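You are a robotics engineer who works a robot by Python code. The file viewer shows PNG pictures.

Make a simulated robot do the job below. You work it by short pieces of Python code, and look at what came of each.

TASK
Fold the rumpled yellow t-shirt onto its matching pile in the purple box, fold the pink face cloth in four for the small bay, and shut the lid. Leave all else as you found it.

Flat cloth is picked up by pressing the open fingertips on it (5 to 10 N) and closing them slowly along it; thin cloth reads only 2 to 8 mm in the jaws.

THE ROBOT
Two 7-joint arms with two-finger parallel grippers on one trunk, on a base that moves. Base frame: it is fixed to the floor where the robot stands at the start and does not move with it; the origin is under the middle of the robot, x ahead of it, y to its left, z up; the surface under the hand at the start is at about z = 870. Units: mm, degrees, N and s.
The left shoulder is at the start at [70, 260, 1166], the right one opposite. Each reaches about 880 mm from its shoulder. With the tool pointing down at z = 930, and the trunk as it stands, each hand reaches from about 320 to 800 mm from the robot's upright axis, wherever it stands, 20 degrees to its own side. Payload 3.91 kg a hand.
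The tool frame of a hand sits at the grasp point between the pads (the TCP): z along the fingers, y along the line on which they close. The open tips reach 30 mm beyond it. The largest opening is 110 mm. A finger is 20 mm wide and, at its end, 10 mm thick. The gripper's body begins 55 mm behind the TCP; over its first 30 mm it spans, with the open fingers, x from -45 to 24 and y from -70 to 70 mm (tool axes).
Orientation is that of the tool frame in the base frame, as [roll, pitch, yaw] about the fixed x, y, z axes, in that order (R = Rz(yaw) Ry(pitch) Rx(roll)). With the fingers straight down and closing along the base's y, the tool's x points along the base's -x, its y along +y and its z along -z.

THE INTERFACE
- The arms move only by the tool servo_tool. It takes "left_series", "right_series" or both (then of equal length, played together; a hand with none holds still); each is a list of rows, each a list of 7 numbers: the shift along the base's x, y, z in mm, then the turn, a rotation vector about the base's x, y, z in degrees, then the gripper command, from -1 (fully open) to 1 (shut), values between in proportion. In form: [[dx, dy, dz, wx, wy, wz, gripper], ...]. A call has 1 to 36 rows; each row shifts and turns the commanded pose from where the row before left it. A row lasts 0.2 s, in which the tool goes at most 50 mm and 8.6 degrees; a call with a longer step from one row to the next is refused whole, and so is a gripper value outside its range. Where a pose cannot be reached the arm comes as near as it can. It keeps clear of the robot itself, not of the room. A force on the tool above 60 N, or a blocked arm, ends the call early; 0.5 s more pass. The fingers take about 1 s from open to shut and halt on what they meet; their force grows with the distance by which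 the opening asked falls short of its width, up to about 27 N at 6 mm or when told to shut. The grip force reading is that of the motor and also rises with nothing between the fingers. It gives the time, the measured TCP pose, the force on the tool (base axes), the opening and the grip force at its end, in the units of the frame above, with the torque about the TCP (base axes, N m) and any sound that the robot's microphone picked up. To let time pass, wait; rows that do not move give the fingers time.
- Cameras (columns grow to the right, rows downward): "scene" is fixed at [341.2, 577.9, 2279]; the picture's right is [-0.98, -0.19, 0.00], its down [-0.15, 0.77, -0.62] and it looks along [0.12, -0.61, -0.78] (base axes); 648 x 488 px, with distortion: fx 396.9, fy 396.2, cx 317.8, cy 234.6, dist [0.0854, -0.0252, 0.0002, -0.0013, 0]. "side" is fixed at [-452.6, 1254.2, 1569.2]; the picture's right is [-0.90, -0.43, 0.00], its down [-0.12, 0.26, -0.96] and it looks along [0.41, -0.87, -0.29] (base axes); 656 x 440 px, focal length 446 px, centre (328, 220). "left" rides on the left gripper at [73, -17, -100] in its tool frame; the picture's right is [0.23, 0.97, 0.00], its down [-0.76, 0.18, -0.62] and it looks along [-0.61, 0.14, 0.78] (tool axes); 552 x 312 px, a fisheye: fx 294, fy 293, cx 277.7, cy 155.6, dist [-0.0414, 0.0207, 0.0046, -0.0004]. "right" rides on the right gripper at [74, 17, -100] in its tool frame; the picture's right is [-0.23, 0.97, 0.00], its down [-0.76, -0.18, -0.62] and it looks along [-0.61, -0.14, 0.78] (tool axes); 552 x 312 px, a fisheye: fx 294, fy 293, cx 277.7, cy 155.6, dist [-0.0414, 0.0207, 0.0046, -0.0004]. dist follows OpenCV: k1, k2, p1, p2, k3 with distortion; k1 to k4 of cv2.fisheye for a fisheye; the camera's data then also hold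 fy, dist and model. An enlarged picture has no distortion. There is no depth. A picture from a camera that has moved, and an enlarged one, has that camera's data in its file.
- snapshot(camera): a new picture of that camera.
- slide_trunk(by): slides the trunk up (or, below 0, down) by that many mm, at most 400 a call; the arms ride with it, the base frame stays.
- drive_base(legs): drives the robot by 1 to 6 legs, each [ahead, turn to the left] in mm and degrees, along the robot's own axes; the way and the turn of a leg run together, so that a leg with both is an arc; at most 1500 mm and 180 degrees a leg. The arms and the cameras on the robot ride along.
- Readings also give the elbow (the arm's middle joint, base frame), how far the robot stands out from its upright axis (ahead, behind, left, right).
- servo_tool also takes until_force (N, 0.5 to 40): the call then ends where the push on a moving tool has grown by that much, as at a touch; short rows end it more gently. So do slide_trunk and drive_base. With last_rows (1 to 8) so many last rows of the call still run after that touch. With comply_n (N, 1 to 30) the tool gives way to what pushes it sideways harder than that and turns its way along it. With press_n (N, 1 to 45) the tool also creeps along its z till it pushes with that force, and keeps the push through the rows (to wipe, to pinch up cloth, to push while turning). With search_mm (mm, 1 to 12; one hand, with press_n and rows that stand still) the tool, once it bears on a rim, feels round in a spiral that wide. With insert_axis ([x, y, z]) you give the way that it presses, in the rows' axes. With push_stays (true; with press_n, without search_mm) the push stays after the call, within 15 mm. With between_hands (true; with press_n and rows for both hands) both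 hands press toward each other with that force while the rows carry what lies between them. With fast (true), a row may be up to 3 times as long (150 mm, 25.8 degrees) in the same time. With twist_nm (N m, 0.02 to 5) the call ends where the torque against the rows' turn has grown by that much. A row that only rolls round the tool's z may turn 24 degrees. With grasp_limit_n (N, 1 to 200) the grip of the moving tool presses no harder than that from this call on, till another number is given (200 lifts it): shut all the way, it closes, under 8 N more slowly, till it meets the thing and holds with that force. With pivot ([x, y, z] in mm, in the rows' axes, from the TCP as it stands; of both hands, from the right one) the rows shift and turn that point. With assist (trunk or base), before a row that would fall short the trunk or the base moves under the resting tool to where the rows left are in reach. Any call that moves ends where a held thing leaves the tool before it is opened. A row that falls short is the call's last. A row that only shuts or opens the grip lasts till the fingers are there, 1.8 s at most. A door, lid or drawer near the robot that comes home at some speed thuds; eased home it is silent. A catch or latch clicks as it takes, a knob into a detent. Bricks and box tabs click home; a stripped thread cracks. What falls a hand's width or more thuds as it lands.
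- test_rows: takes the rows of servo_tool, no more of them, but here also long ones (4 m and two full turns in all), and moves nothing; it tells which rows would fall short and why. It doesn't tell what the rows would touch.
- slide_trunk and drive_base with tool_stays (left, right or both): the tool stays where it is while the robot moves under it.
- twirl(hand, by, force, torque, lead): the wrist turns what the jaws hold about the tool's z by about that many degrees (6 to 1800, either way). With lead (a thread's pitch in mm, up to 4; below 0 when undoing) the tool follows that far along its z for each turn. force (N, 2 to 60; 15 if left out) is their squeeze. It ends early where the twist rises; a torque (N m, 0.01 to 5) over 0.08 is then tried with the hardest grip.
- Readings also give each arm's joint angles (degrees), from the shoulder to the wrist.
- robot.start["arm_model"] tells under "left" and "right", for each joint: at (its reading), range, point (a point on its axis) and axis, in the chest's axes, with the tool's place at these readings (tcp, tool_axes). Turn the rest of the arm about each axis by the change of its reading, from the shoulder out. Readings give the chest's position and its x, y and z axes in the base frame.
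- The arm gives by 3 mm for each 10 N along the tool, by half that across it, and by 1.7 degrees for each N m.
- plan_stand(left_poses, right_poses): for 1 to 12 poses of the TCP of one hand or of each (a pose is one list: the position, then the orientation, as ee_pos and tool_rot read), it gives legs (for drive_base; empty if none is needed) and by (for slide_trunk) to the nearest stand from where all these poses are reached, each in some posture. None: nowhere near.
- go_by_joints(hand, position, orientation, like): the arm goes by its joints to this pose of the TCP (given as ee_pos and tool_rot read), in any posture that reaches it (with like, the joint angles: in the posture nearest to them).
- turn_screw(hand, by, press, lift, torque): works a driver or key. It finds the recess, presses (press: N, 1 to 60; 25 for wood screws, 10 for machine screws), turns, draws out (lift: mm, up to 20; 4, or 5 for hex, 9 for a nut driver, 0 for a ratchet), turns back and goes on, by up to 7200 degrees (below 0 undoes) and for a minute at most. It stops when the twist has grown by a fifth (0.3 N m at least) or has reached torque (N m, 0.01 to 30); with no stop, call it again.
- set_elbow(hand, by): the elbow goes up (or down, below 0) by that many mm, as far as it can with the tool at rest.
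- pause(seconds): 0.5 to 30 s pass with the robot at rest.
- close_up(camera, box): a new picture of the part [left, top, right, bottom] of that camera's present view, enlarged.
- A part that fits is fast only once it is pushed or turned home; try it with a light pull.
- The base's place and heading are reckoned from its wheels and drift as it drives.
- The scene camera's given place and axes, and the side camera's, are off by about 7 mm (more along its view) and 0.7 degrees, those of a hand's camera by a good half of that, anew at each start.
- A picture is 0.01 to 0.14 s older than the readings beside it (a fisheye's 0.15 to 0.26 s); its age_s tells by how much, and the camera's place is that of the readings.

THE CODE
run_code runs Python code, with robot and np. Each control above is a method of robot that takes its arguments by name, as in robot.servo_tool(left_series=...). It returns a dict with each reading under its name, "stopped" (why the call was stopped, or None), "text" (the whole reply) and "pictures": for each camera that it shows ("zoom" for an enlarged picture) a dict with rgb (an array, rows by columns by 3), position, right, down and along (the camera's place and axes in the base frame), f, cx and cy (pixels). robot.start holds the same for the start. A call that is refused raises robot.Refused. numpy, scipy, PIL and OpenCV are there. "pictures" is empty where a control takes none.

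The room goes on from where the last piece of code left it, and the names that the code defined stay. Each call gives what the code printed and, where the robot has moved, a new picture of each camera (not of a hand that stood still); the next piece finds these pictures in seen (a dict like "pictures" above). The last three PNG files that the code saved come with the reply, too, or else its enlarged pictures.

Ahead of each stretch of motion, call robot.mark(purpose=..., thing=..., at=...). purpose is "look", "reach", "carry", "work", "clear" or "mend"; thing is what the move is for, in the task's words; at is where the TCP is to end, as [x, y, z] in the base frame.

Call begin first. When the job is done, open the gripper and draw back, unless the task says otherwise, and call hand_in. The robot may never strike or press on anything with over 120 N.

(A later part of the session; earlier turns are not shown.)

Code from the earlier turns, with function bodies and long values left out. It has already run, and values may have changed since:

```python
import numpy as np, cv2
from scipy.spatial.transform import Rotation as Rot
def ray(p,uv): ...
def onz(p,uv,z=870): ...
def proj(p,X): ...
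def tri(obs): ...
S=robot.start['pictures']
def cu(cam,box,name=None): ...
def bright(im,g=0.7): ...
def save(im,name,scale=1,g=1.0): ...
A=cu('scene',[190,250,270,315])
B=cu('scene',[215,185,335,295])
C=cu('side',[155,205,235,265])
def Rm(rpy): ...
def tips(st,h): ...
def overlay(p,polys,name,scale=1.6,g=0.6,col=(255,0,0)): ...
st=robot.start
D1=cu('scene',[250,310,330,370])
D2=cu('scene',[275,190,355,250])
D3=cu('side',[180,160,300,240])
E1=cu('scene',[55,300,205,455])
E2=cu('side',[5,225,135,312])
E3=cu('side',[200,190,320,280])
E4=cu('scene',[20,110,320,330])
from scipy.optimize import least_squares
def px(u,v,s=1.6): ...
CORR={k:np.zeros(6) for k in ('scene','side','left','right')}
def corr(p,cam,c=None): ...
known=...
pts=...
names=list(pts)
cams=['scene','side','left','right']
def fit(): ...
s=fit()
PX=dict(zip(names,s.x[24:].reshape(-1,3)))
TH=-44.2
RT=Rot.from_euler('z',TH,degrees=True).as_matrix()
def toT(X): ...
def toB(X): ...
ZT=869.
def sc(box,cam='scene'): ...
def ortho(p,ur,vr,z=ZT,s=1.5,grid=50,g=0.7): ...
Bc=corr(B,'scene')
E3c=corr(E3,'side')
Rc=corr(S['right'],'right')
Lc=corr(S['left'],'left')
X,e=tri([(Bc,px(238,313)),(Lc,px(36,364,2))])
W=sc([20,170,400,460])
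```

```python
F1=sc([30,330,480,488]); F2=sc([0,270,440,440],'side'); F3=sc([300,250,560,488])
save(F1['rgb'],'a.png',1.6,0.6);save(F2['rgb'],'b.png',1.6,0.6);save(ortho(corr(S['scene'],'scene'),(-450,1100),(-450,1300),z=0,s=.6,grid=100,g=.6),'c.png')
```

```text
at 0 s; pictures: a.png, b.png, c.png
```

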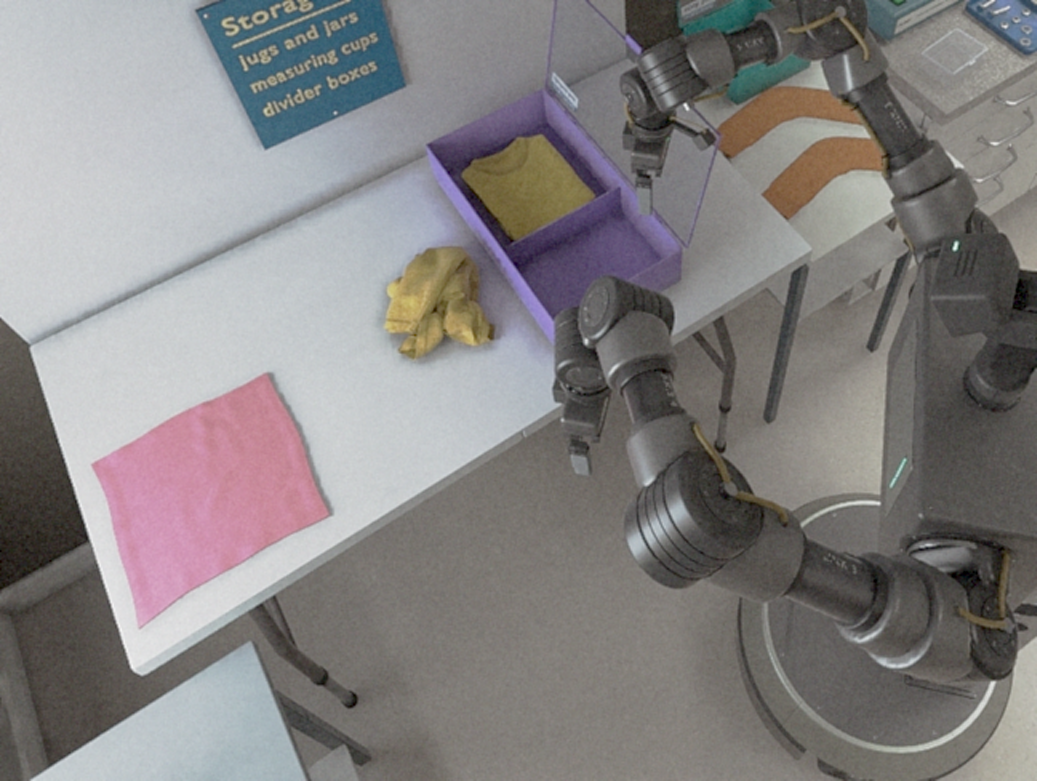

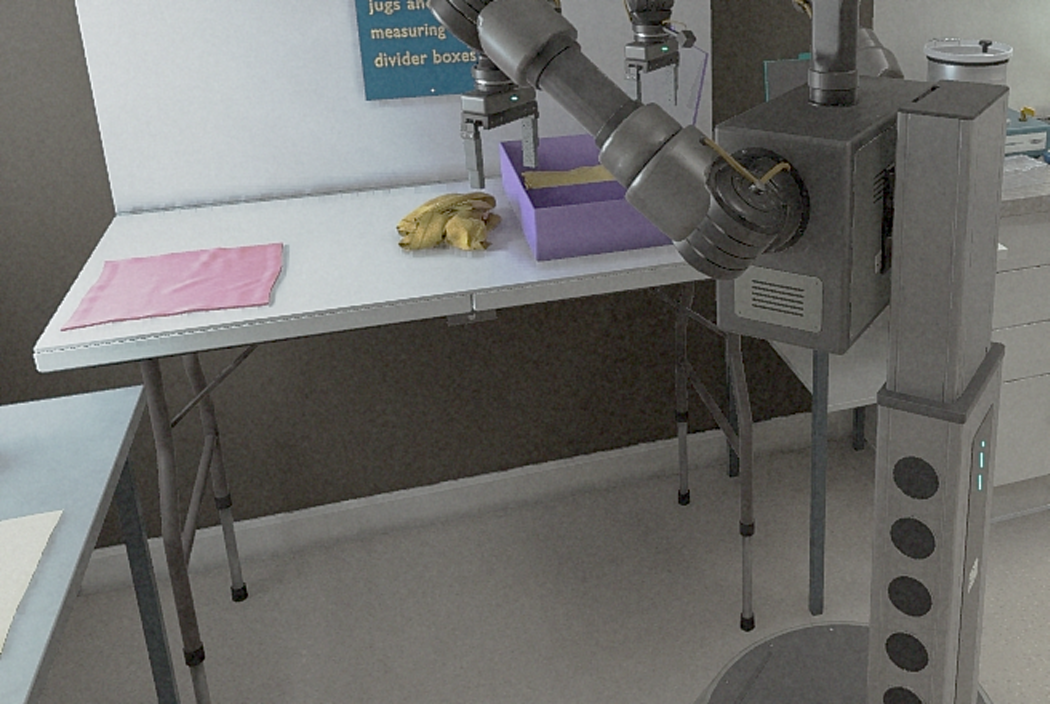

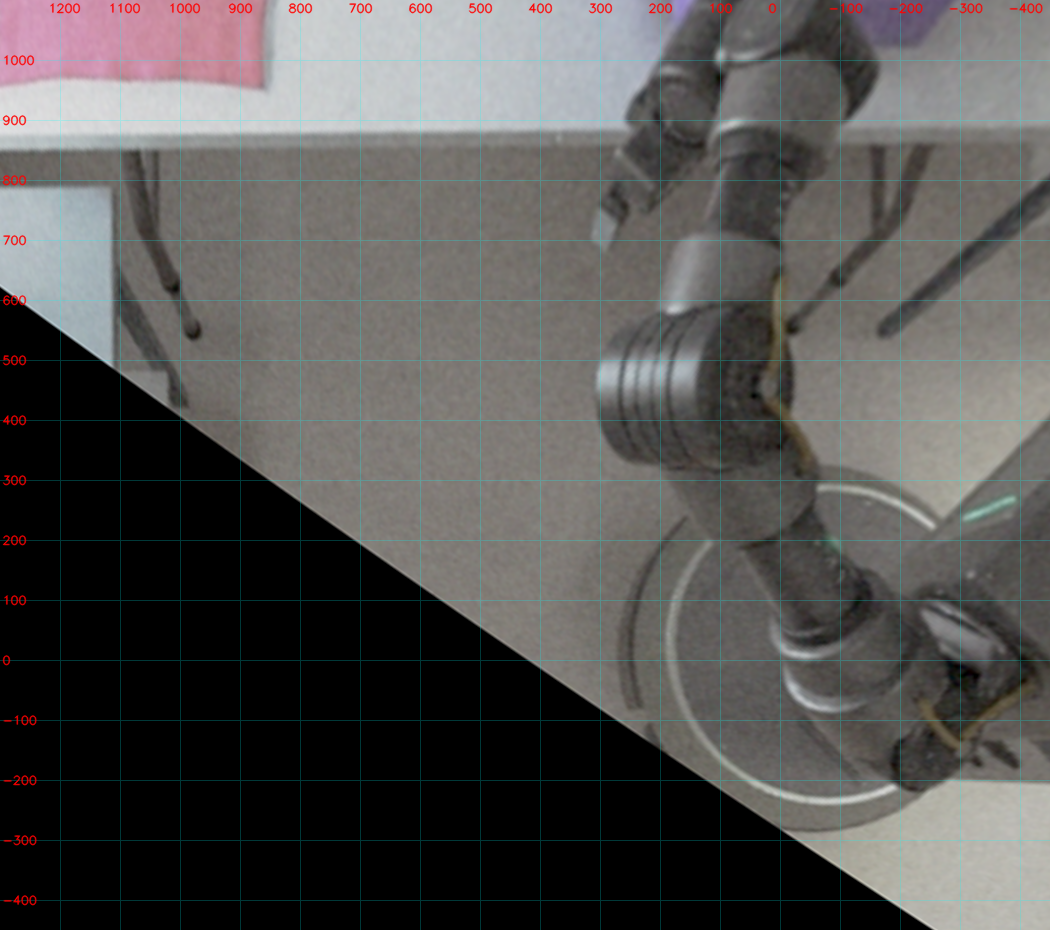

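```python
G1=sc([390,220,560,420]); G2=sc([270,95,440,300],'side')
save(G1['rgb'],'a.png',1.6,0.5);save(G2['rgb'],'b.png',1.6,0.5)
AM=robot.start['arm_model']
def fk(h,q,full=False):
    m=AM[h]; R=np.eye(3); t=np.zeros(3); P=[];Ax=[]
    for i in range(7):
        a=np.array(m['axis'][i]);a=a/np.linalg.norm(a); p=np.array(m['point'][i])
        P.append(R@p+t);Ax.append(R@a)
        Ri=Rot.from_rotvec(a*np.radians(q[i]-m['at'][i])).as_matrix()
        t=t+R@(p-Ri@p); R=R@Ri
    pos=R@np.array(m['tcp'])+t; Ro=R@np.array(m['tool_axes']).T
    return (pos,Ro,np.array(P),np.array(Ax)) if full else (pos,Ro)
for h in('left','right'):
    best=0
    for q4 in range(2,144,10):
        q=list(AM[h]['at']);q[3]=q4
        _,_,P,_=fk(h,q,True); print(q4,round(np.linalg.norm(P[5]-P[1])),end='; ')
    print()
print(toT(S['scene']['position']),toT(S['side']['position']))
```

```text
2 629; 12 631; 22 629; 32 622; 42 611; 52 595; 62 575; 72 552; 82 524; 92 493; 102 459; 112 422; 122 383; 132 342; 142 300; 
2 626; 12 628; 22 626; 32 619; 42 608; 52 593; 62 573; 72 550; 82 522; 92 492; 102 458; 112 421; 122 382; 132 342; 142 301; 
[-158.3  652.2 2279. ] [-1198.9   583.6  1569.2]
at 0 s; pictures: a.png, b.png
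```

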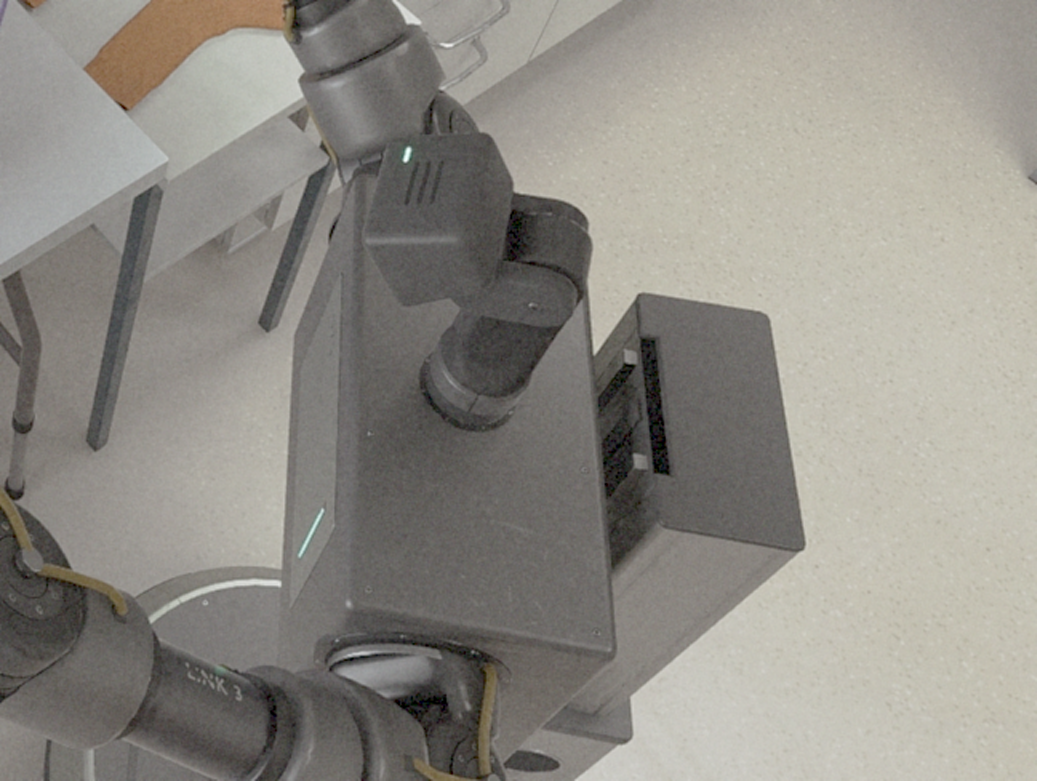

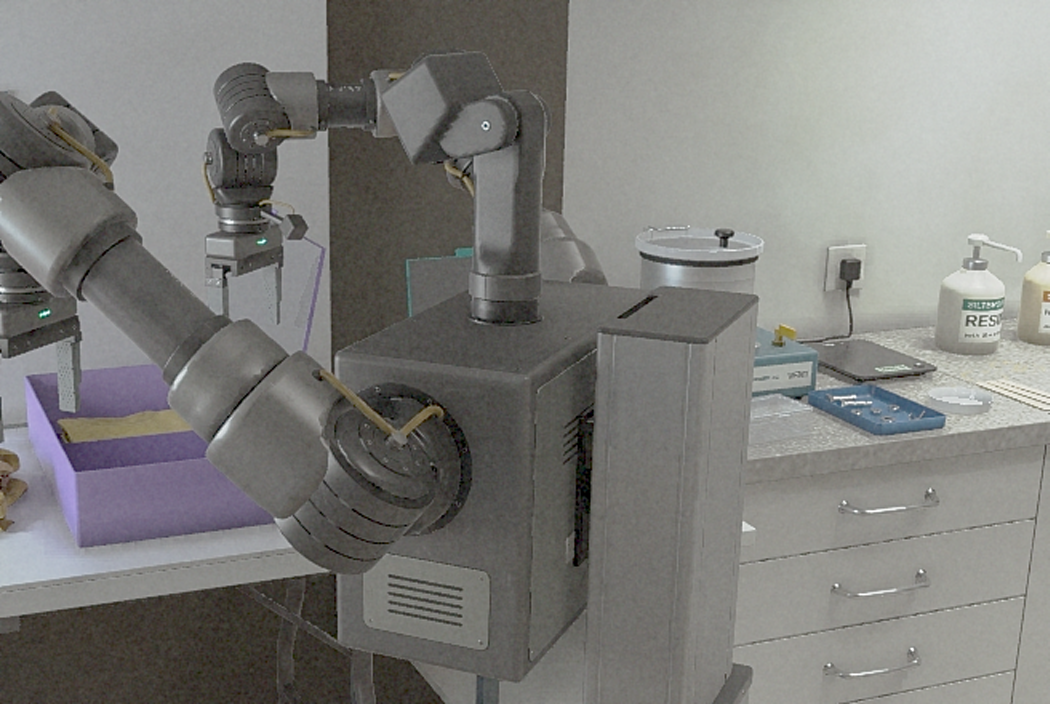

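```python
print('head front top-left',tri([(G1,px(366,240)),(G2,px(381,93))]))
print('head top-left',tri([(G1,px(462,240)),(G2,px(428,58))]))
print('trunk FL top',tri([(G1,px(348,608)),(G2,px(338,355))]))
print('trunk BL top',tri([(G1,px(612,650)),(G2,px(530,378))]))
d=ray(G2,px(338,643))[0];o=G2['position'];print('trunk FL bottom',o+d*(160-o[1])/d[1])
LIM={h:np.array(AM[h]['range']) for h in AM}
def ik(h,pos,R,q0=None,n=6,w=0.02,seed=0):
    rng=np.random.default_rng(seed); lo,hi=LIM[h].T; best=None
    q0=np.array(AM[h]['at'] if q0 is None else q0,float)
    for k in range(n):
        s0=np.clip(q0 if k==0 else q0+rng.normal(0,40,7),lo+1,hi-1)
        def f(q):
            p,Ro=fk(h,q); return np.r_[p-pos,3*np.degrees(Rot.from_matrix(Ro@R.T).as_rotvec()),w*(q-q0)]
        r=least_squares(f,s0,bounds=(lo,hi),max_nfev=60)
        e=np.linalg.norm(r.fun[:6])
        if best is None or e<best[0]-.5: best=(e,r.x)
        if e<1: break
    return best
Rd=Rm([180,0,180])
for h,sg in(('left',1),('right',-1)):
  for x in(300,400,550,700,760,800):
    e,q=ik(h,np.array([x,sg*100,900-1166]),Rd); print(h,x,round(e,1),q)
```

```text
head front top-left (array([ 167.5,   18.3, 1444.9]), [0.4, 0.4])
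head top-left (array([ 117.7,   28.5, 1477.1]), [0.0, 0.0])
trunk FL top (array([ 131.2,  172.7, 1246.5]), [0.7, 0.7])
trunk BL top (array([ -36.3,  166.8, 1246.2]), [0.5, 0.5])
trunk FL bottom [140.5 160.  979.2]
left 300 96.1 [ 78.9  26.9 -81.8 129.3 -84.    6.5 172. ]
left 400 51.8 [ 89.5  20.2 -91.1 113.5 -84.    7.3 172. ]
left 550 0.0 [ 104.8    9.4 -116.8   89.3  -65.8   14.9  169.6]
left 700 3.1 [  96.4  -13.1 -147.    27.7  -58.9   52.8  143.6]
left 760 34.9 [  94.2  -11.7 -147.    22.6  -50.    49.7  146.4]
left 800 57.3 [  92.7  -10.8 -147.    19.6  -43.9   47.3  148.5]
right 300 99.7 [-66.  147.   44.2 144.  -28.3 -10.1 172. ]
right 400 86.6 [-66.  147.   52.6 130.8 -38.4   0.6 172. ]
right 550 103.6 [-66.  147.   53.3 113.9 -37.7   4.9 169.8]
right 700 161.0 [-66.  147.   49.5  99.2 -28.3   7.  159.6]
right 760 191.7 [-66.  147.   48.2  94.8 -24.8   7.  156.9]
right 800 214.3 [-66.  147.   47.6  92.1 -22.7   6.9 155.4]
at 0 s; pictures: none, as the robot has not moved
```

```python
def unit(a): a=np.array(a,float); return a/np.linalg.norm(a)
def rv(a,t): return Rot.from_rotvec(np.asarray(a)*t).as_matrix()
def ang(a,p,q):
    p=p-a*(a@p);q=q-a*(a@q); return np.arctan2(a@np.cross(p,q),p@q)
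def dec3(a1,a2,a3,R):
    p=a3;q=R@a3;c=a1@a2
    al=(c*(a2@p)-a1@q)/(c*c-1);be=(c*(a1@q)-a2@p)/(c*c-1);n=np.cross(a1,a2)
    g2=(1-al*al-be*be-2*al*be*c)/(n@n); g=np.sqrt(max(g2,0)); out=[]
    for s in(1,-1):
        z=al*a1+be*a2+s*g*n; t2=ang(a2,p,z);t1=ang(a1,z,q)
        R3=(rv(a1,t1)@rv(a2,t2)).T@R; e=unit(np.cross(a3,a2)); out.append((t1,t2,ang(a3,e,R3@e)))
    return np.degrees(out)
GEO={}
for h in AM:
    m=AM[h];Ax=[unit(a) for a in m['axis']];P=np.array(m['point'])
    q4s=np.linspace(12,144,200); W0=P[5];S0=P[1]
    Ws=np.array([P[3]+rv(Ax[3],np.radians(q-m['at'][3]))@(W0-P[3]) for q in q4s])
    GEO[h]=dict(Ax=Ax,P=P,q4s=q4s,ds=np.linalg.norm(Ws-S0,axis=1),Rt=np.array(m['tool_axes']).T,wt=np.array(m['tool_axes'])@(W0-np.array(m['tcp'])))
def allik(h,pos,R,step=6):
    g=GEO[h];Ax=g['Ax'];P=g['P'];at=np.array(AM[h]['at']);S0=P[1]
    W=pos+R@g['wt'];d=np.linalg.norm(W-S0)
    if d>g['ds'][0] or d<g['ds'][-1]: return np.zeros((0,12))
    q4=np.interp(d,g['ds'][::-1],g['q4s'][::-1]);R4=rv(Ax[3],np.radians(q4-at[3]))
    w0=unit(P[3]+R4@(P[5]-P[3])-S0);w1=unit(W-S0)
    n=np.cross(w0,w1);Ra=rv(unit(n),np.arctan2(np.linalg.norm(n),w0@w1)) if np.linalg.norm(n)>1e-8 else np.eye(3)
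    out=[];lo,hi=LIM[h].T;dn=unit(np.array([0,0,-1.])+w1*w1[2])
    for ps in np.radians(np.arange(0,360,step)):
        Ru=rv(w1,ps)@Ra;E=S0+Ru@(P[3]-S0)
        sw=np.degrees(ang(w1,dn,E-S0))*(1 if h=='left' else -1)
        Rw=(Ru@R4).T@R@g['Rt'].T
        ws=dec3(*Ax[4:7],Rw)
        for a in dec3(*Ax[:3],Ru):
            for b in ws:
                q=(at+np.r_[a,q4-at[3],b]+180)%360-180
                mg=min((q-lo).min(),(hi-q).min())
                if mg>0: out.append(np.r_[q,mg,sw,E])
    return np.array(out).reshape(-1,12)
def fam(sol):
    d={}
    for s in sol:
        k=('A' if s[1]<90 else 'B')+('up' if s[5]>0 else 'dn'); d.setdefault(k,[]).append(s)
    return d
def show(h,pos,R):
    sol=allik(h,np.array(pos,float),R); t=''
    for k,v in sorted(fam(sol).items()):
        v=np.array(v);b=v[v[:,7].argmax()]
        t+=f' | {k} sw{v[:,8].min():.0f}..{v[:,8].max():.0f} mg{b[7]:.0f} q{np.round(b[:7]).astype(int).tolist()} Ez{b[11]:.0f}'
    print(h,pos,t)
for yaw in(180,90,-90,0):
  print('yaw',yaw)
  for h,sg in(('left',1),('right',-1)):
    for x in(350,500,650):
        show(h,[x,sg*120,900-1250],Rm([180,0,yaw]))
```

```text
yaw 180
left [350, 120, -350]  | Adn sw110..170 mg14 q[99, 2, -126, 130, -56, -14, -150] Ez41
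left [500, 120, -350]  | Adn sw107..119 mg2 q[86, 16, -102, 96, -78, -5, 170] Ez-31 | Aup sw161..161 mg1 q[105, -5, -143, 96, -35, 10, -171] Ez75
left [650, 120, -350]  | Adn sw-30..126 mg18 q[61, -5, -4, 36, 8, -97, -2] Ez-157 | Aup sw132..180 mg17 q[89, -6, -125, 36, -66, 27, 138] Ez-25
right [350, -120, -350]  | Adn sw112..172 mg14 q[94, 7, -118, 130, -66, -14, -152] Ez12
right [500, -120, -350]  | Adn sw107..119 mg2 q[86, 16, -101, 96, -78, -5, 170] Ez-32 | Aup sw161..161 mg1 q[105, -5, -143, 96, -35, 10, -171] Ez72
right [650, -120, -350]  | Adn sw-29..133 mg18 q[62, -4, -7, 33, 37, -97, -29] Ez-148 | Aup sw-179..175 mg15 q[88, -6, -123, 33, -69, 26, 135] Ez-30
yaw 90
left [350, 120, -350]  | Adn sw110..170 mg14 q[99, 2, -126, 130, -56, -14, 120] Ez41
left [500, 120, -350]  | Adn sw107..119 mg11 q[89, 14, -107, 96, -73, -2, 81] Ez-13 | Aup sw125..161 mg24 q[98, 7, -123, 96, -57, 5, 88] Ez34
left [650, 120, -350]  | Adn sw12..126 mg18 q[61, -5, -4, 36, 8, -97, -92] Ez-157 | Aup sw132..180 mg17 q[89, -6, -125, 36, -67, 27, 48] Ez-25
right [350, -120, -350]  | Adn sw112..172 mg14 q[94, 7, -118, 130, -66, -14, -62] Ez12
right [500, -120, -350]  | Adn sw107..119 mg11 q[89, 14, -107, 96, -73, -2, -99] Ez-14 | Aup sw125..161 mg24 q[97, 7, -123, 96, -57, 4, -92] Ez32
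right [650, -120, -350]  | Adn sw-29..133 mg18 q[62, -4, -7, 33, 37, -97, 61] Ez-148 | Aup sw-179..175 mg15 q[88, -6, -123, 33, -69, 26, -135] Ez-30
yaw -90
left [350, 120, -350]  | Adn sw110..170 mg14 q[99, 2, -126, 130, -56, -14, -60] Ez41
left [500, 120, -350]  | Adn sw107..119 mg11 q[89, 14, -107, 96, -73, -2, -99] Ez-13 | Aup sw125..161 mg24 q[98, 7, -123, 96, -57, 4, -92] Ez34
left [650, 120, -350]  | Adn sw-30..126 mg18 q[61, -5, -4, 36, 8, -97, 88] Ez-157 | Aup sw132..180 mg17 q[89, -6, -125, 36, -66, 27, -132] Ez-25
right [350, -120, -350]  | Adn sw112..172 mg14 q[94, 7, -118, 130, -66, -14, 118] Ez12
right [500, -120, -350]  | Adn sw107..119 mg11 q[89, 14, -107, 96, -73, -2, 81] Ez-14 | Aup sw125..161 mg24 q[97, 7, -123, 96, -57, 4, 88] Ez32
right [650, -120, -350]  | Adn sw25..133 mg18 q[62, -4, -7, 33, 37, -97, -119] Ez-148 | Aup sw-179..175 mg15 q[88, -6, -123, 33, -69, 26, 45] Ez-30
yaw 0
left [350, 120, -350]  | Adn sw110..170 mg14 q[99, 2, -126, 130, -56, -14, 30] Ez41
left [500, 120, -350]  | Adn sw107..119 mg11 q[89, 14, -107, 96, -73, -2, -9] Ez-13 | Aup sw125..161 mg24 q[98, 7, -123, 96, -57, 4, -2] Ez34
left [650, 120, -350]  | Adn sw-30..126 mg16 q[60, -7, 2, 36, -38, -98, -137] Ez-161 | Aup sw132..180 mg17 q[89, -6, -125, 36, -67, 27, -42] Ez-25
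right [350, -120, -350]  | Adn sw112..172 mg14 q[94, 7, -118, 130, -66, -14, 28] Ez12
right [500, -120, -350]  | Adn sw107..119 mg11 q[89, 14, -107, 96, -73, -2, -9] Ez-14 | Aup sw125..161 mg24 q[97, 7, -123, 96, -57, 4, -2] Ez32
right [650, -120, -350]  | Adn sw-29..133 mg18 q[62, -4, -7, 33, 37, -97, 151] Ez-148 | Aup sw-179..175 mg15 q[88, -6, -123, 33, -69, 26, -45] Ez-30
at 0 s; pictures: none, as the robot has not moved
```

```python
for rows in ([[60,240,-200,0,0,90,-1]],[[100,100,-200,0,0,90,-1]],[[-200,-300,0,0,0,0,-1],[260,540,-200,0,0,90,-1]]):
    r=robot.test_rows(right_series=rows); print(r['text']); print(r.keys())
r=robot.test_rows(left_series=[[60,0,-200,0,0,-90,-1],[100,0,0,0,0,0,-1],[-300,0,0,0,0,0,-1]]); print(r['text'])
def poseB(u,v,z,yaw): return list(toB([u,v,z]))+[180,0,yaw+TH]
r=robot.plan_stand(left_poses=[poseB(700,700,900,90),poseB(1000,700,900,90)],right_poses=[poseB(700,480,900,-90),poseB(1000,480,900,-90)]);print(r['text'])
```

```text
right hand would fall short: row 1 (row 1: joint 2, 5 at its end (1 is at the shoulder); short by 280.0 mm and 79.0 degrees; another posture of the arm reaches the last pose; with assist the robot looks for a place from which the rows are in reach)
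dict_keys(['stopped', 'text', 'right hand would fall short', 'pictures'])
right hand would fall short: row 1 (row 1: joint 2, 5 at its end (1 is at the shoulder); short by 186.0 mm and 68.0 degrees; another posture of the arm reaches the last pose; with assist the robot looks for a place from which the rows are in reach)
dict_keys(['stopped', 'text', 'right hand would fall short', 'pictures'])
right hand would fall short: row 2 (row 2: joint 1, 2 at its end (1 is at the shoulder); short by 177.0 mm and 25.0 degrees; another posture of the arm reaches the last pose; with assist the robot looks for a place from which the rows are in reach)
dict_keys(['stopped', 'text', 'right hand would fall short', 'pictures'])
every row is in reach
legs: [[600.0, 0.0], [0.0, -30.0]]
by: 100.0
at 0 s; pictures: scene, side
```

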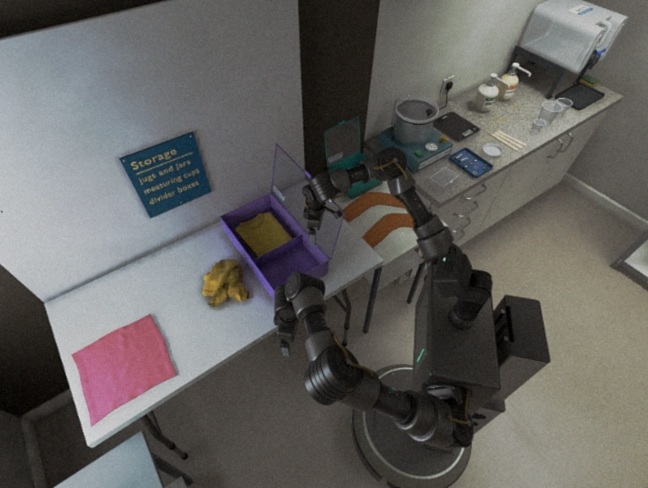

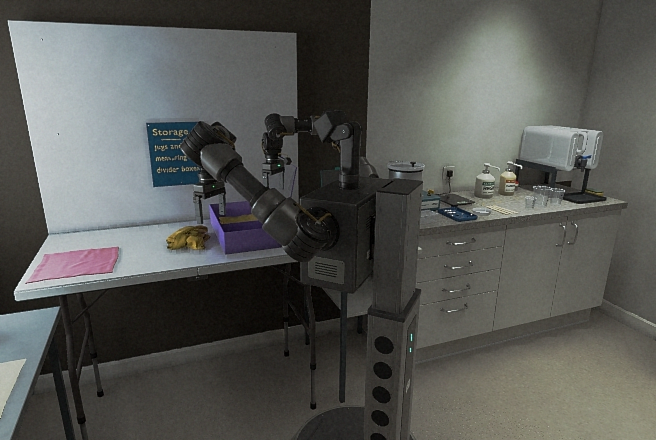

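```python
q0=np.array(st['right_joint angles'])
def pathdev(h,q0,q1,pr=False):
    P=np.array([fk(h,q0+(q1-q0)*t)[0] for t in np.linspace(0,1,21)])
    a,b=P[0],P[-1];d=b-a;t=np.clip((P-a)@d/(d@d+1e-9),0,1)
    dev=np.linalg.norm(P-(a+t[:,None]*d),axis=1).max()
    if pr:
        for t_ in np.linspace(0,1,11):
            p,R,PP,_=fk(h,q0+(q1-q0)*t_,True);print(round(t_,1),p,'elbow',PP[3],'wrist',PP[5])
    return dev,min(a[2],b[2])-P[:,2].min()
for tgt in([500,-200,-100],[450,-340,-30],[400,-450,-30],[350,-550,-30]):
    sol=allik('right',np.array(tgt,float),Rm([180,0,-90]))
    sol=sol[(sol[:,1]<90)&(sol[:,7]>3)]
    dv=[pathdev('right',q0,s[:7]) for s in sol]
    i=int(np.argmin([d[0] for d in dv]));print(tgt,dv[i],sol[i])
    if tgt[0] in(450,): pathdev('right',q0,sol[i][:7],True)
```

```text
[500, -200, -100] (np.float64(282.47455729952617), np.float64(93.11164921718152)) [ 137.9    8.8 -140.6  105.9  -39.1   35.6   91.8    6.4  159.9  340.3
 -298.2  263.8]
[450, -340, -30] (np.float64(277.7723863832795), np.float64(125.33852633405547)) [ 144.9   41.2 -126.   112.3  -79.7   37.3   61.5    4.3  124.8  257.9
 -490.6  235.8]
0.0 [ 533.2 -340.5  -29.3] elbow [ 310.4 -447.1  226.6] wrist [ 533.2 -340.6  160.7]
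0.1 [ 482.7 -469.9   20.5] elbow [ 211.8 -509.3  248.8] wrist [ 461.3 -467.9  209.3]
0.2 [ 413.9 -558.7   17.3] elbow [ 122.3 -562.3  223.7] wrist [ 377.7 -572.   203.3]
0.3 [ 365.  -595.8  -30.8] elbow [  63.9 -602.9  163. ] wrist [ 317.8 -638.2  148.3]
0.4 [ 355.6 -581.5  -93.6] elbow [  49.7 -628.8   88.1] wrist [ 304.5 -659.1   72.1]
0.5 [ 379.3 -527.1 -140. ] elbow [  79.5 -638.8   24.3] wrist [ 336.6 -635.9    9.7]
0.6 [ 414.3 -452.2 -155.4] elbow [ 140.1 -633.    -6.9] wrist [ 392.  -578.6  -15.3]
0.7 [ 441.1 -379.5 -144.2] elbow [ 209.6 -613.     5.5] wrist [ 443.2 -503.1    0.1]
0.8 [ 453.8 -329.1 -118. ] elbow [ 263.8 -580.8   60.1] wrist [ 471.7 -427.8   43.4]
0.9 [ 456.9 -313.9  -81.9] elbow [ 283.4 -539.2  143.6] wrist [ 473.3 -368.7   99.2]
1.0 [ 452.  -336.3  -30.1] elbow [ 257.9 -490.7  235.8] wrist [ 452.1 -336.4  159.9]
[400, -450, -30] (np.float64(727.660394886555), np.float64(57.898722107503204)) [ 109.4  -13.9   97.6  114.1   79.6   16.    79.6    4.4  -91.   424.6
 -198.6  120.7]
[350, -550, -30] (np.float64(716.9638682734667), np.float64(40.707010000986)) [ 108.1    3.    92.5  108.6   80.8   16.    67.5    3.2  -90.6  427.9
 -310.6  115.7]
at 0 s; pictures: none, as the robot has not moved
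```

```python
E1c=corr(E1,'scene')
print('room corner',toT(onz(E1c,[px(62,603),px(95,775)],0)))
X,e=tri([(F1,px(252,643)),(F2,px(143,386))]);print('side table corner',toT(X),e)
LAST=[dict(robot.start)]
def rep(r,hs=('left','right')):
    LAST[0]={**LAST[0],**r}
    print('t',r.get('time'),'stopped',r.get('stopped'))
    for h in hs:
        if h+'_ee_pos' in r:
            R=RT.T@Rm(r[h+'_tool_rot'])
            print(' ',h,'T',toT(r[h+'_ee_pos']),'rpyT',Rot.from_matrix(R).as_euler('xyz',degrees=True),'w',r[h+'_gripper_width'],'gf',r[h+'_finger_force'],'F',toT(r[h+'_contact_force']),'q',np.round(r[h+'_joint angles']).astype(int).tolist(),'E',np.round(toT(r[h+'_elbow'])))
    if 'robot x, y, heading' in r:
        b=r['robot x, y, heading'];print('  base T',toT([b[0],b[1],0])[:2],'head',round(b[2]-TH,1),'chest z',r['chest position'][2])
    for k in r:
        if k not in LAST0 and k not in('pictures',): print('  ',k,r[k])
    return r
LAST0=set(robot.start.keys())
wall=toT(onz(E1c,[px(62,603)],0))[0][1]
if wall>1350:
    tg=np.array([240,570.]); d=np.hypot(*tg); a=np.degrees(np.arctan2(tg[1],tg[0]))
    robot.mark(purpose='reach',thing='yellow t-shirt',at=toB([760,650,1136]).tolist())
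    r=rep(robot.drive_base(legs=[[0,round(a-44.4,1)],[round(d),0]]))
    print(r['text'])
```

```text
room corner [[1137.5 1540.5    0. ]
 [ 947.4 1548.1    0. ]]
side table corner [447.9 953.  800.8] [0.3, 0.3]
t 4.5 stopped None
  left T [ 366.9 1082.3 1134.8] rpyT [ 179.9   -0.2 -112.8] w 109.9 gf 0.0 F [-0.1  0.2 -0.2] q [129, 7, -109, 85, -80, 40, 164] E [ 127. 1012. 1396.]
  right T [ 759.3  924.9 1134.7] rpyT [ 179.9   -0.2 -112.7] w 109.9 gf 0.1 F [ 0.2  0.5 -0.3] q [-44, 147, 53, 90, -83, 37, 137] E [ 770.  676. 1392.]
  base T [235.7 559.5] head 67.2 chest z 1165.9
time: 4.5
left_ee_pos: [1017.6, 520.1, 1134.8]
left_tool_rot: [179.9, -0.2, -157.0]
left_contact_force: [0.1, 0.2, -0.2]
left_moment: [-0.02, -0.01, 0.0]
left_gripper_width: 109.9
left_finger_force: 0.0
left_joint angles: [128.9, 6.9, -109.4, 84.7, -80.5, 39.7, 164.4]
left_elbow: [796.0, 637.0, 1396.0]
right_ee_pos: [1189.2, 133.7, 1134.7]
right_tool_rot: [179.9, -0.2, -156.9]
right_contact_force: [0.5, 0.2, -0.3]
right_moment: [-0.01, 0.05, 0.0]
right_gripper_width: 109.9
right_finger_force: 0.1
right_joint angles: [-43.5, 146.8, 53.0, 90.2, -82.7, 37.3, 136.7]
right_elbow: [1023.0, -52.0, 1392.0]
trunk travel left (down, up): [-676.0, 264.0]
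robot x, y, heading: [559.0, 236.8, 23.0]
stands out: [590.0, 280.0, 350.0, 530.0]
chest position: [564.8, 237.9, 1165.9]
chest axes: [[0.9202, 0.3914, -0.0026], [-0.3914, 0.9202, 0.0002], [0.0025, 0.0008, 1.0]]
at 4 s; pictures: scene, right, left, side
```

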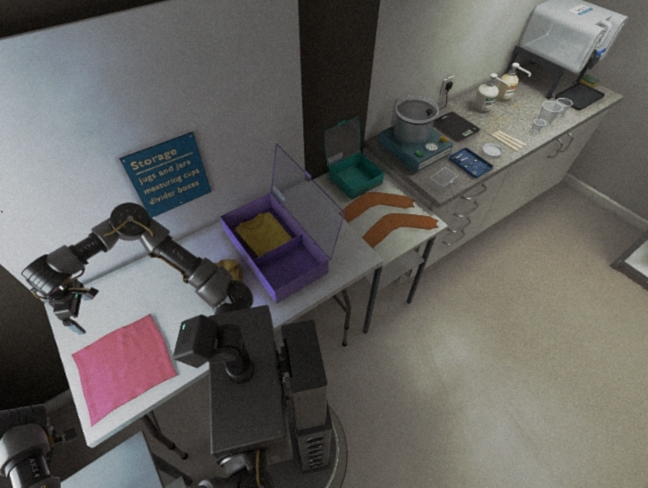

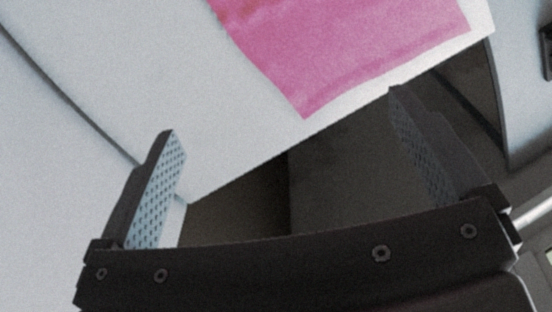

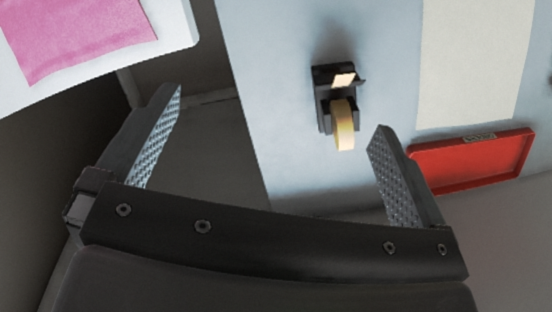

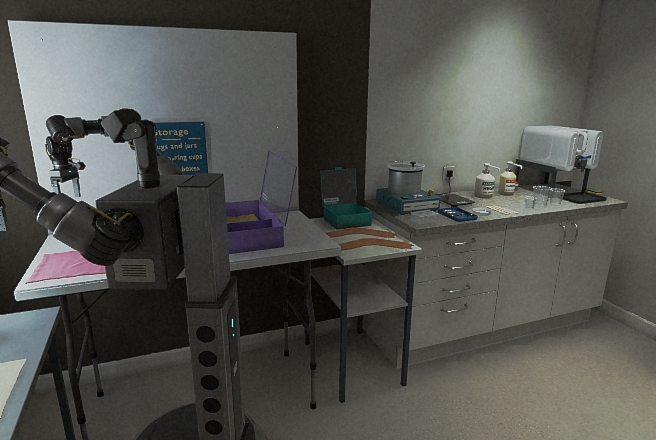

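```python
BOXV=sc([205,135,355,310]); BOXS=sc([215,140,320,260],'side')
def chest():
    L=LAST[0]; return np.array(L['chest position']),np.array(L['chest axes']).T
c,Cx=chest()
hd=LAST[0]['robot x, y, heading'][2]
done=False
for tgt in([440,-280,-10],[440,-340,0],[420,-420,0],[380,-500,0]):
    sol=allik('right',np.array(tgt,float),Rm([180,0,-90]),3)
    sol=sol[(sol[:,1]<90)&(sol[:,7]>2)&(sol[:,2]<0)]
    if not len(sol): print(tgt,'none');continue
    like=sol[sol[:,7].argmax()][:7]
    P=c+Cx@np.array(tgt,float)
    print(tgt,like,pathdev('right',q0,like))
    try:
        robot.mark(purpose='reach',thing='yellow t-shirt',at=P.tolist())
        r=rep(robot.go_by_joints(hand='right',position=P.tolist(),orientation=[180,0,-90+hd],like=like.tolist())); print(r['text'][:300]); done=True;break
    except robot.Refused as e: print('refused',e)
```

```text
[440, -280, -10] [ 149.5   30.  -129.7  114.4  -65.7   43.1   75.7] (np.float64(284.944664222308), np.float64(109.82983561921162))
t 11.3 stopped None
  left T [ 365.1 1079.4 1136.2] rpyT [-180.     0.  -112.7] w 109.9 gf 0.0 F [-0.2 -0.4 -0.3] q [129, 7, -109, 85, -80, 40, 164] E [ 126. 1011. 1396.]
  right T [ 666.6  861.2 1155.1] rpyT [-179.9   -0.2  -22.9] w 109.9 gf 0.1 F [ 0.2  0.2 -0.6] q [150, 34, -128, 115, -70, 42, 72] E [ 750.  622. 1440.]
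  base T [233.1 561.1] head 67.2 chest z 1165.7
time: 11.3
left_ee_pos: [1014.3, 519.3, 1136.2]
left_tool_rot: [180.0, 0.0, -156.9]
left_contact_force: [-0.4, -0.1, -0.3]
left_moment: [0.01, -0.05, 0.0]
left_gripper_width: 109.9
left_finger_force: 0.0
left_joint angles: [128.9, 6.9, -109.3, 84.7, -80.5, 39.6, 164.4]
left_elbow: [795.0, 637.0, 139
at 11 s; pictures: scene, right, left, side, 029_zoom.png, 030_zoom.png
```

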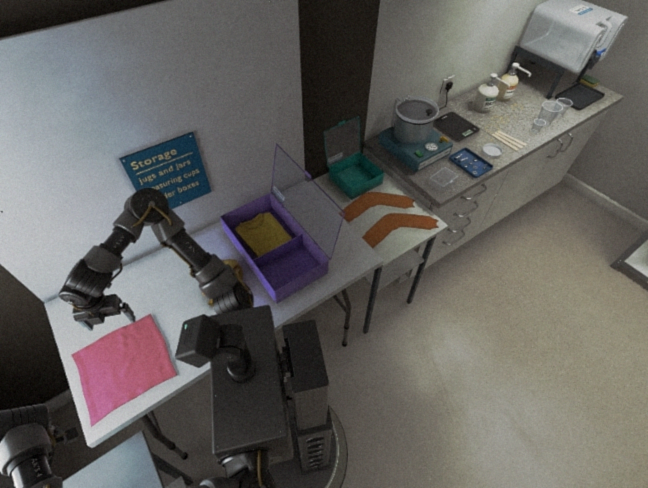

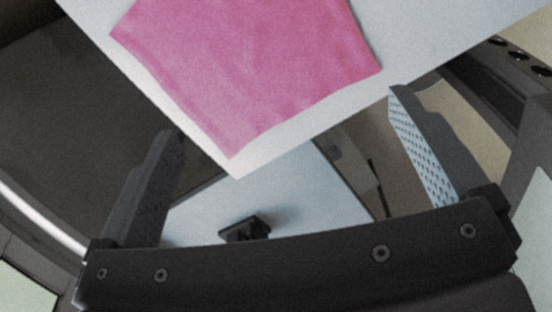

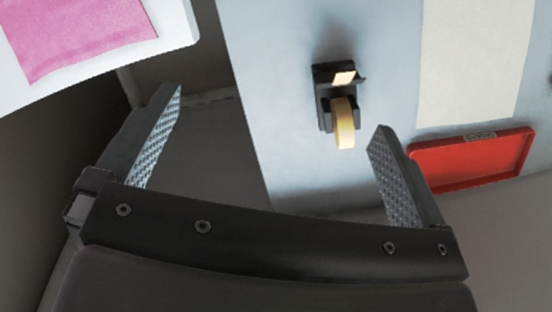

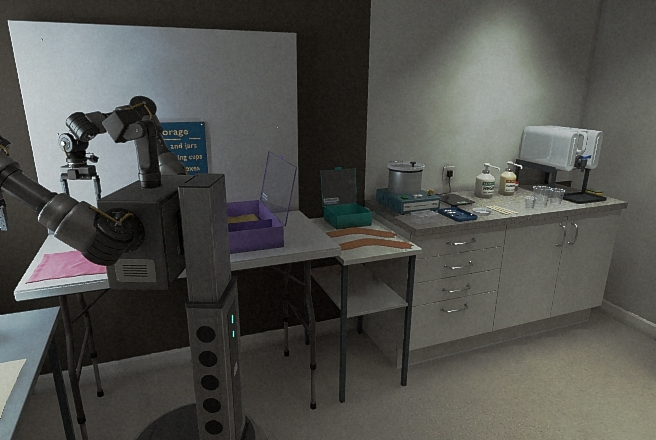

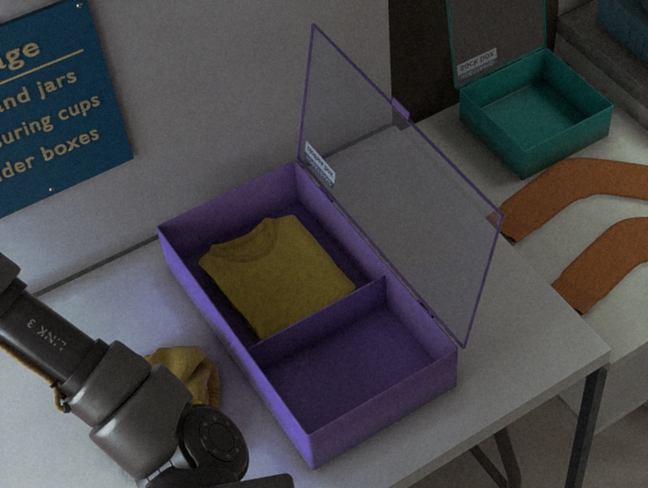

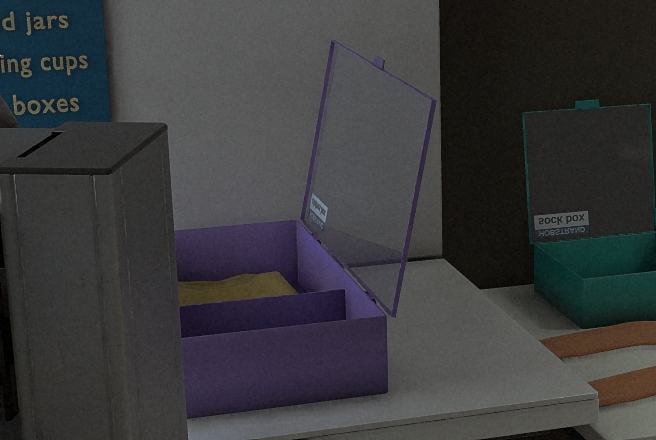

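```python
robot.mark(purpose='reach',thing='yellow t-shirt',at=toB([760,645,1136]).tolist())
r=rep(robot.drive_base(legs=[[0,-67.0]]))
def snap(cam): return corr(robot.snapshot(camera=cam)['pictures'][cam],cam)
HR=snap('right');HL=snap('left')
save(HR['rgb'],'a.png',2,0.7);save(HL['rgb'],'b.png',2,0.7)
```

```text
t 14.8 stopped None
  left T [ 767.6  630.  1135.8] rpyT [180.    0.  178.4] w 109.9 gf 0.1 F [ 0.1  0.4 -0.3] q [129, 7, -109, 85, -81, 40, 164] E [ 618.  828. 1396.]
  right T [ 672.6  270.4 1154.5] rpyT [-179.9   -0.2  -91.8] w 109.9 gf 0.1 F [ 0.3 -0.5 -0.2] q [149, 34, -128, 115, -70, 42, 72] E [ 480.  106. 1439.]
  base T [239.2 560.4] head -1.7 chest z 1165.7
at 15 s; pictures: scene, right, left, side, a.png, b.png
```

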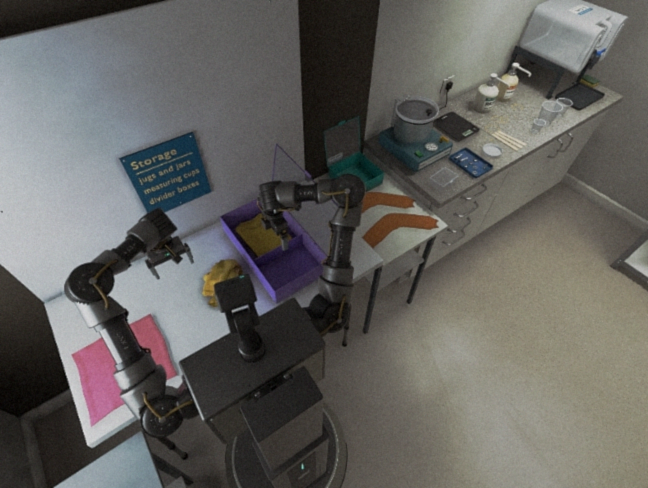

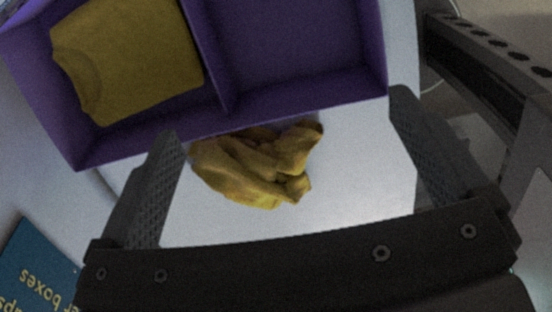

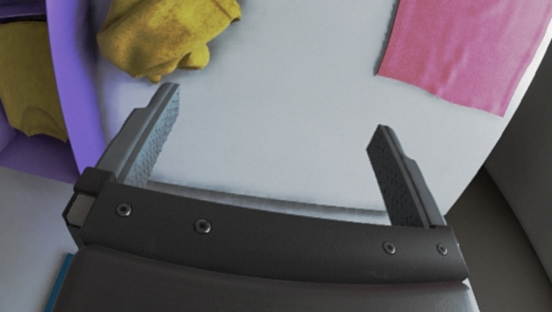

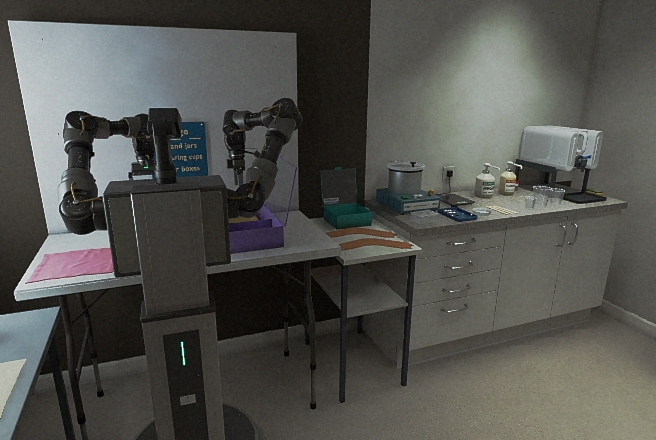

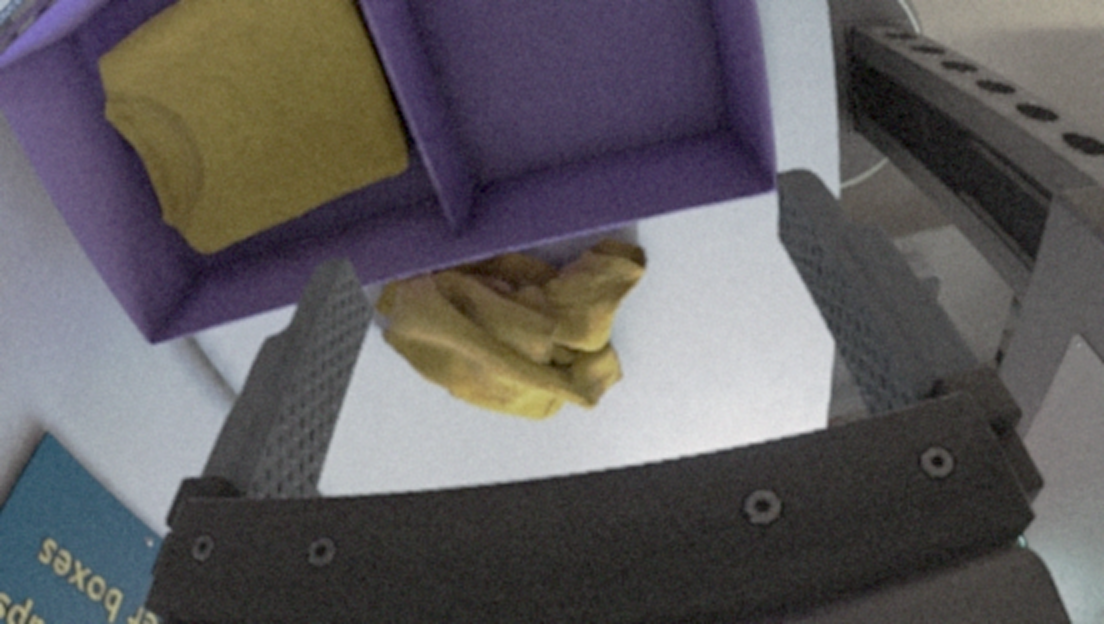

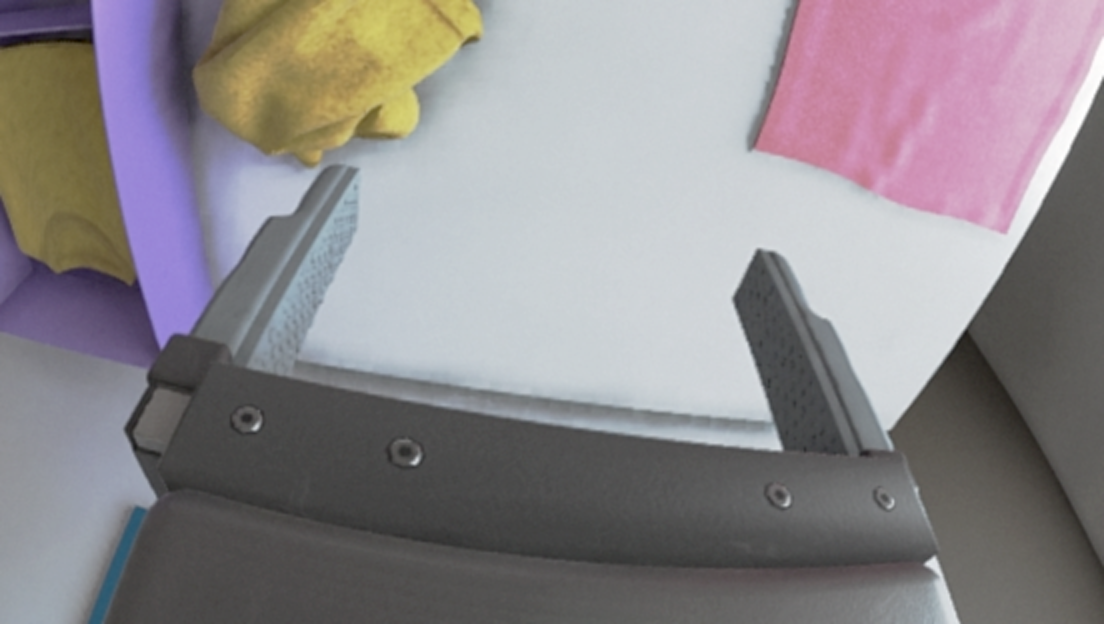

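```python
print('bFLt',toT(onz(HR,[px(153,343,2)],967.7)),toT(PX['bFLt']))
print('bNLt',toT(onz(HR,[px(776,189,2)],967.7)),toT(PX['bNLt']))
print('pFR',toT(onz(HL,[px(756,148,2)],875)),toT(PX['pFR']))
print('pFL',toT(onz(HL,[px(1007,234,2)],876)),toT(PX['pFL']))
print('pile',toT(onz(HR,[px(409,170,2),px(208,253,2),px(98,60,2)],905)))
H1=sc([175,100,340,220],'right'); save(H1['rgb'],'a.png',2,0.7)
H2=sc([85,0,255,100],'left'); save(H2['rgb'],'b.png',2,0.7)
H3=sc([130,190,330,300]); overlay(H3,tips(LAST[0],'left')+tips(LAST[0],'right'),'c.png')
```

```text
bFLt [[1030.3  362.3  967.7]] [1024.8  361.2  967.6]
bNLt [[567.8 358.  967.7]] [565.1 357.  967.8]
pFR [[810.2 776.2 875. ]] [806.5 775.9 874.5]
pFL [[ 810.  1049.4  876. ]] [ 807.2 1055.   876.3]
pile [[786.8 320.1 905. ]
 [978.6 331.4 905. ]
 [987.7 148.5 905. ]]
at 15 s; pictures: a.png, b.png, c.png
```

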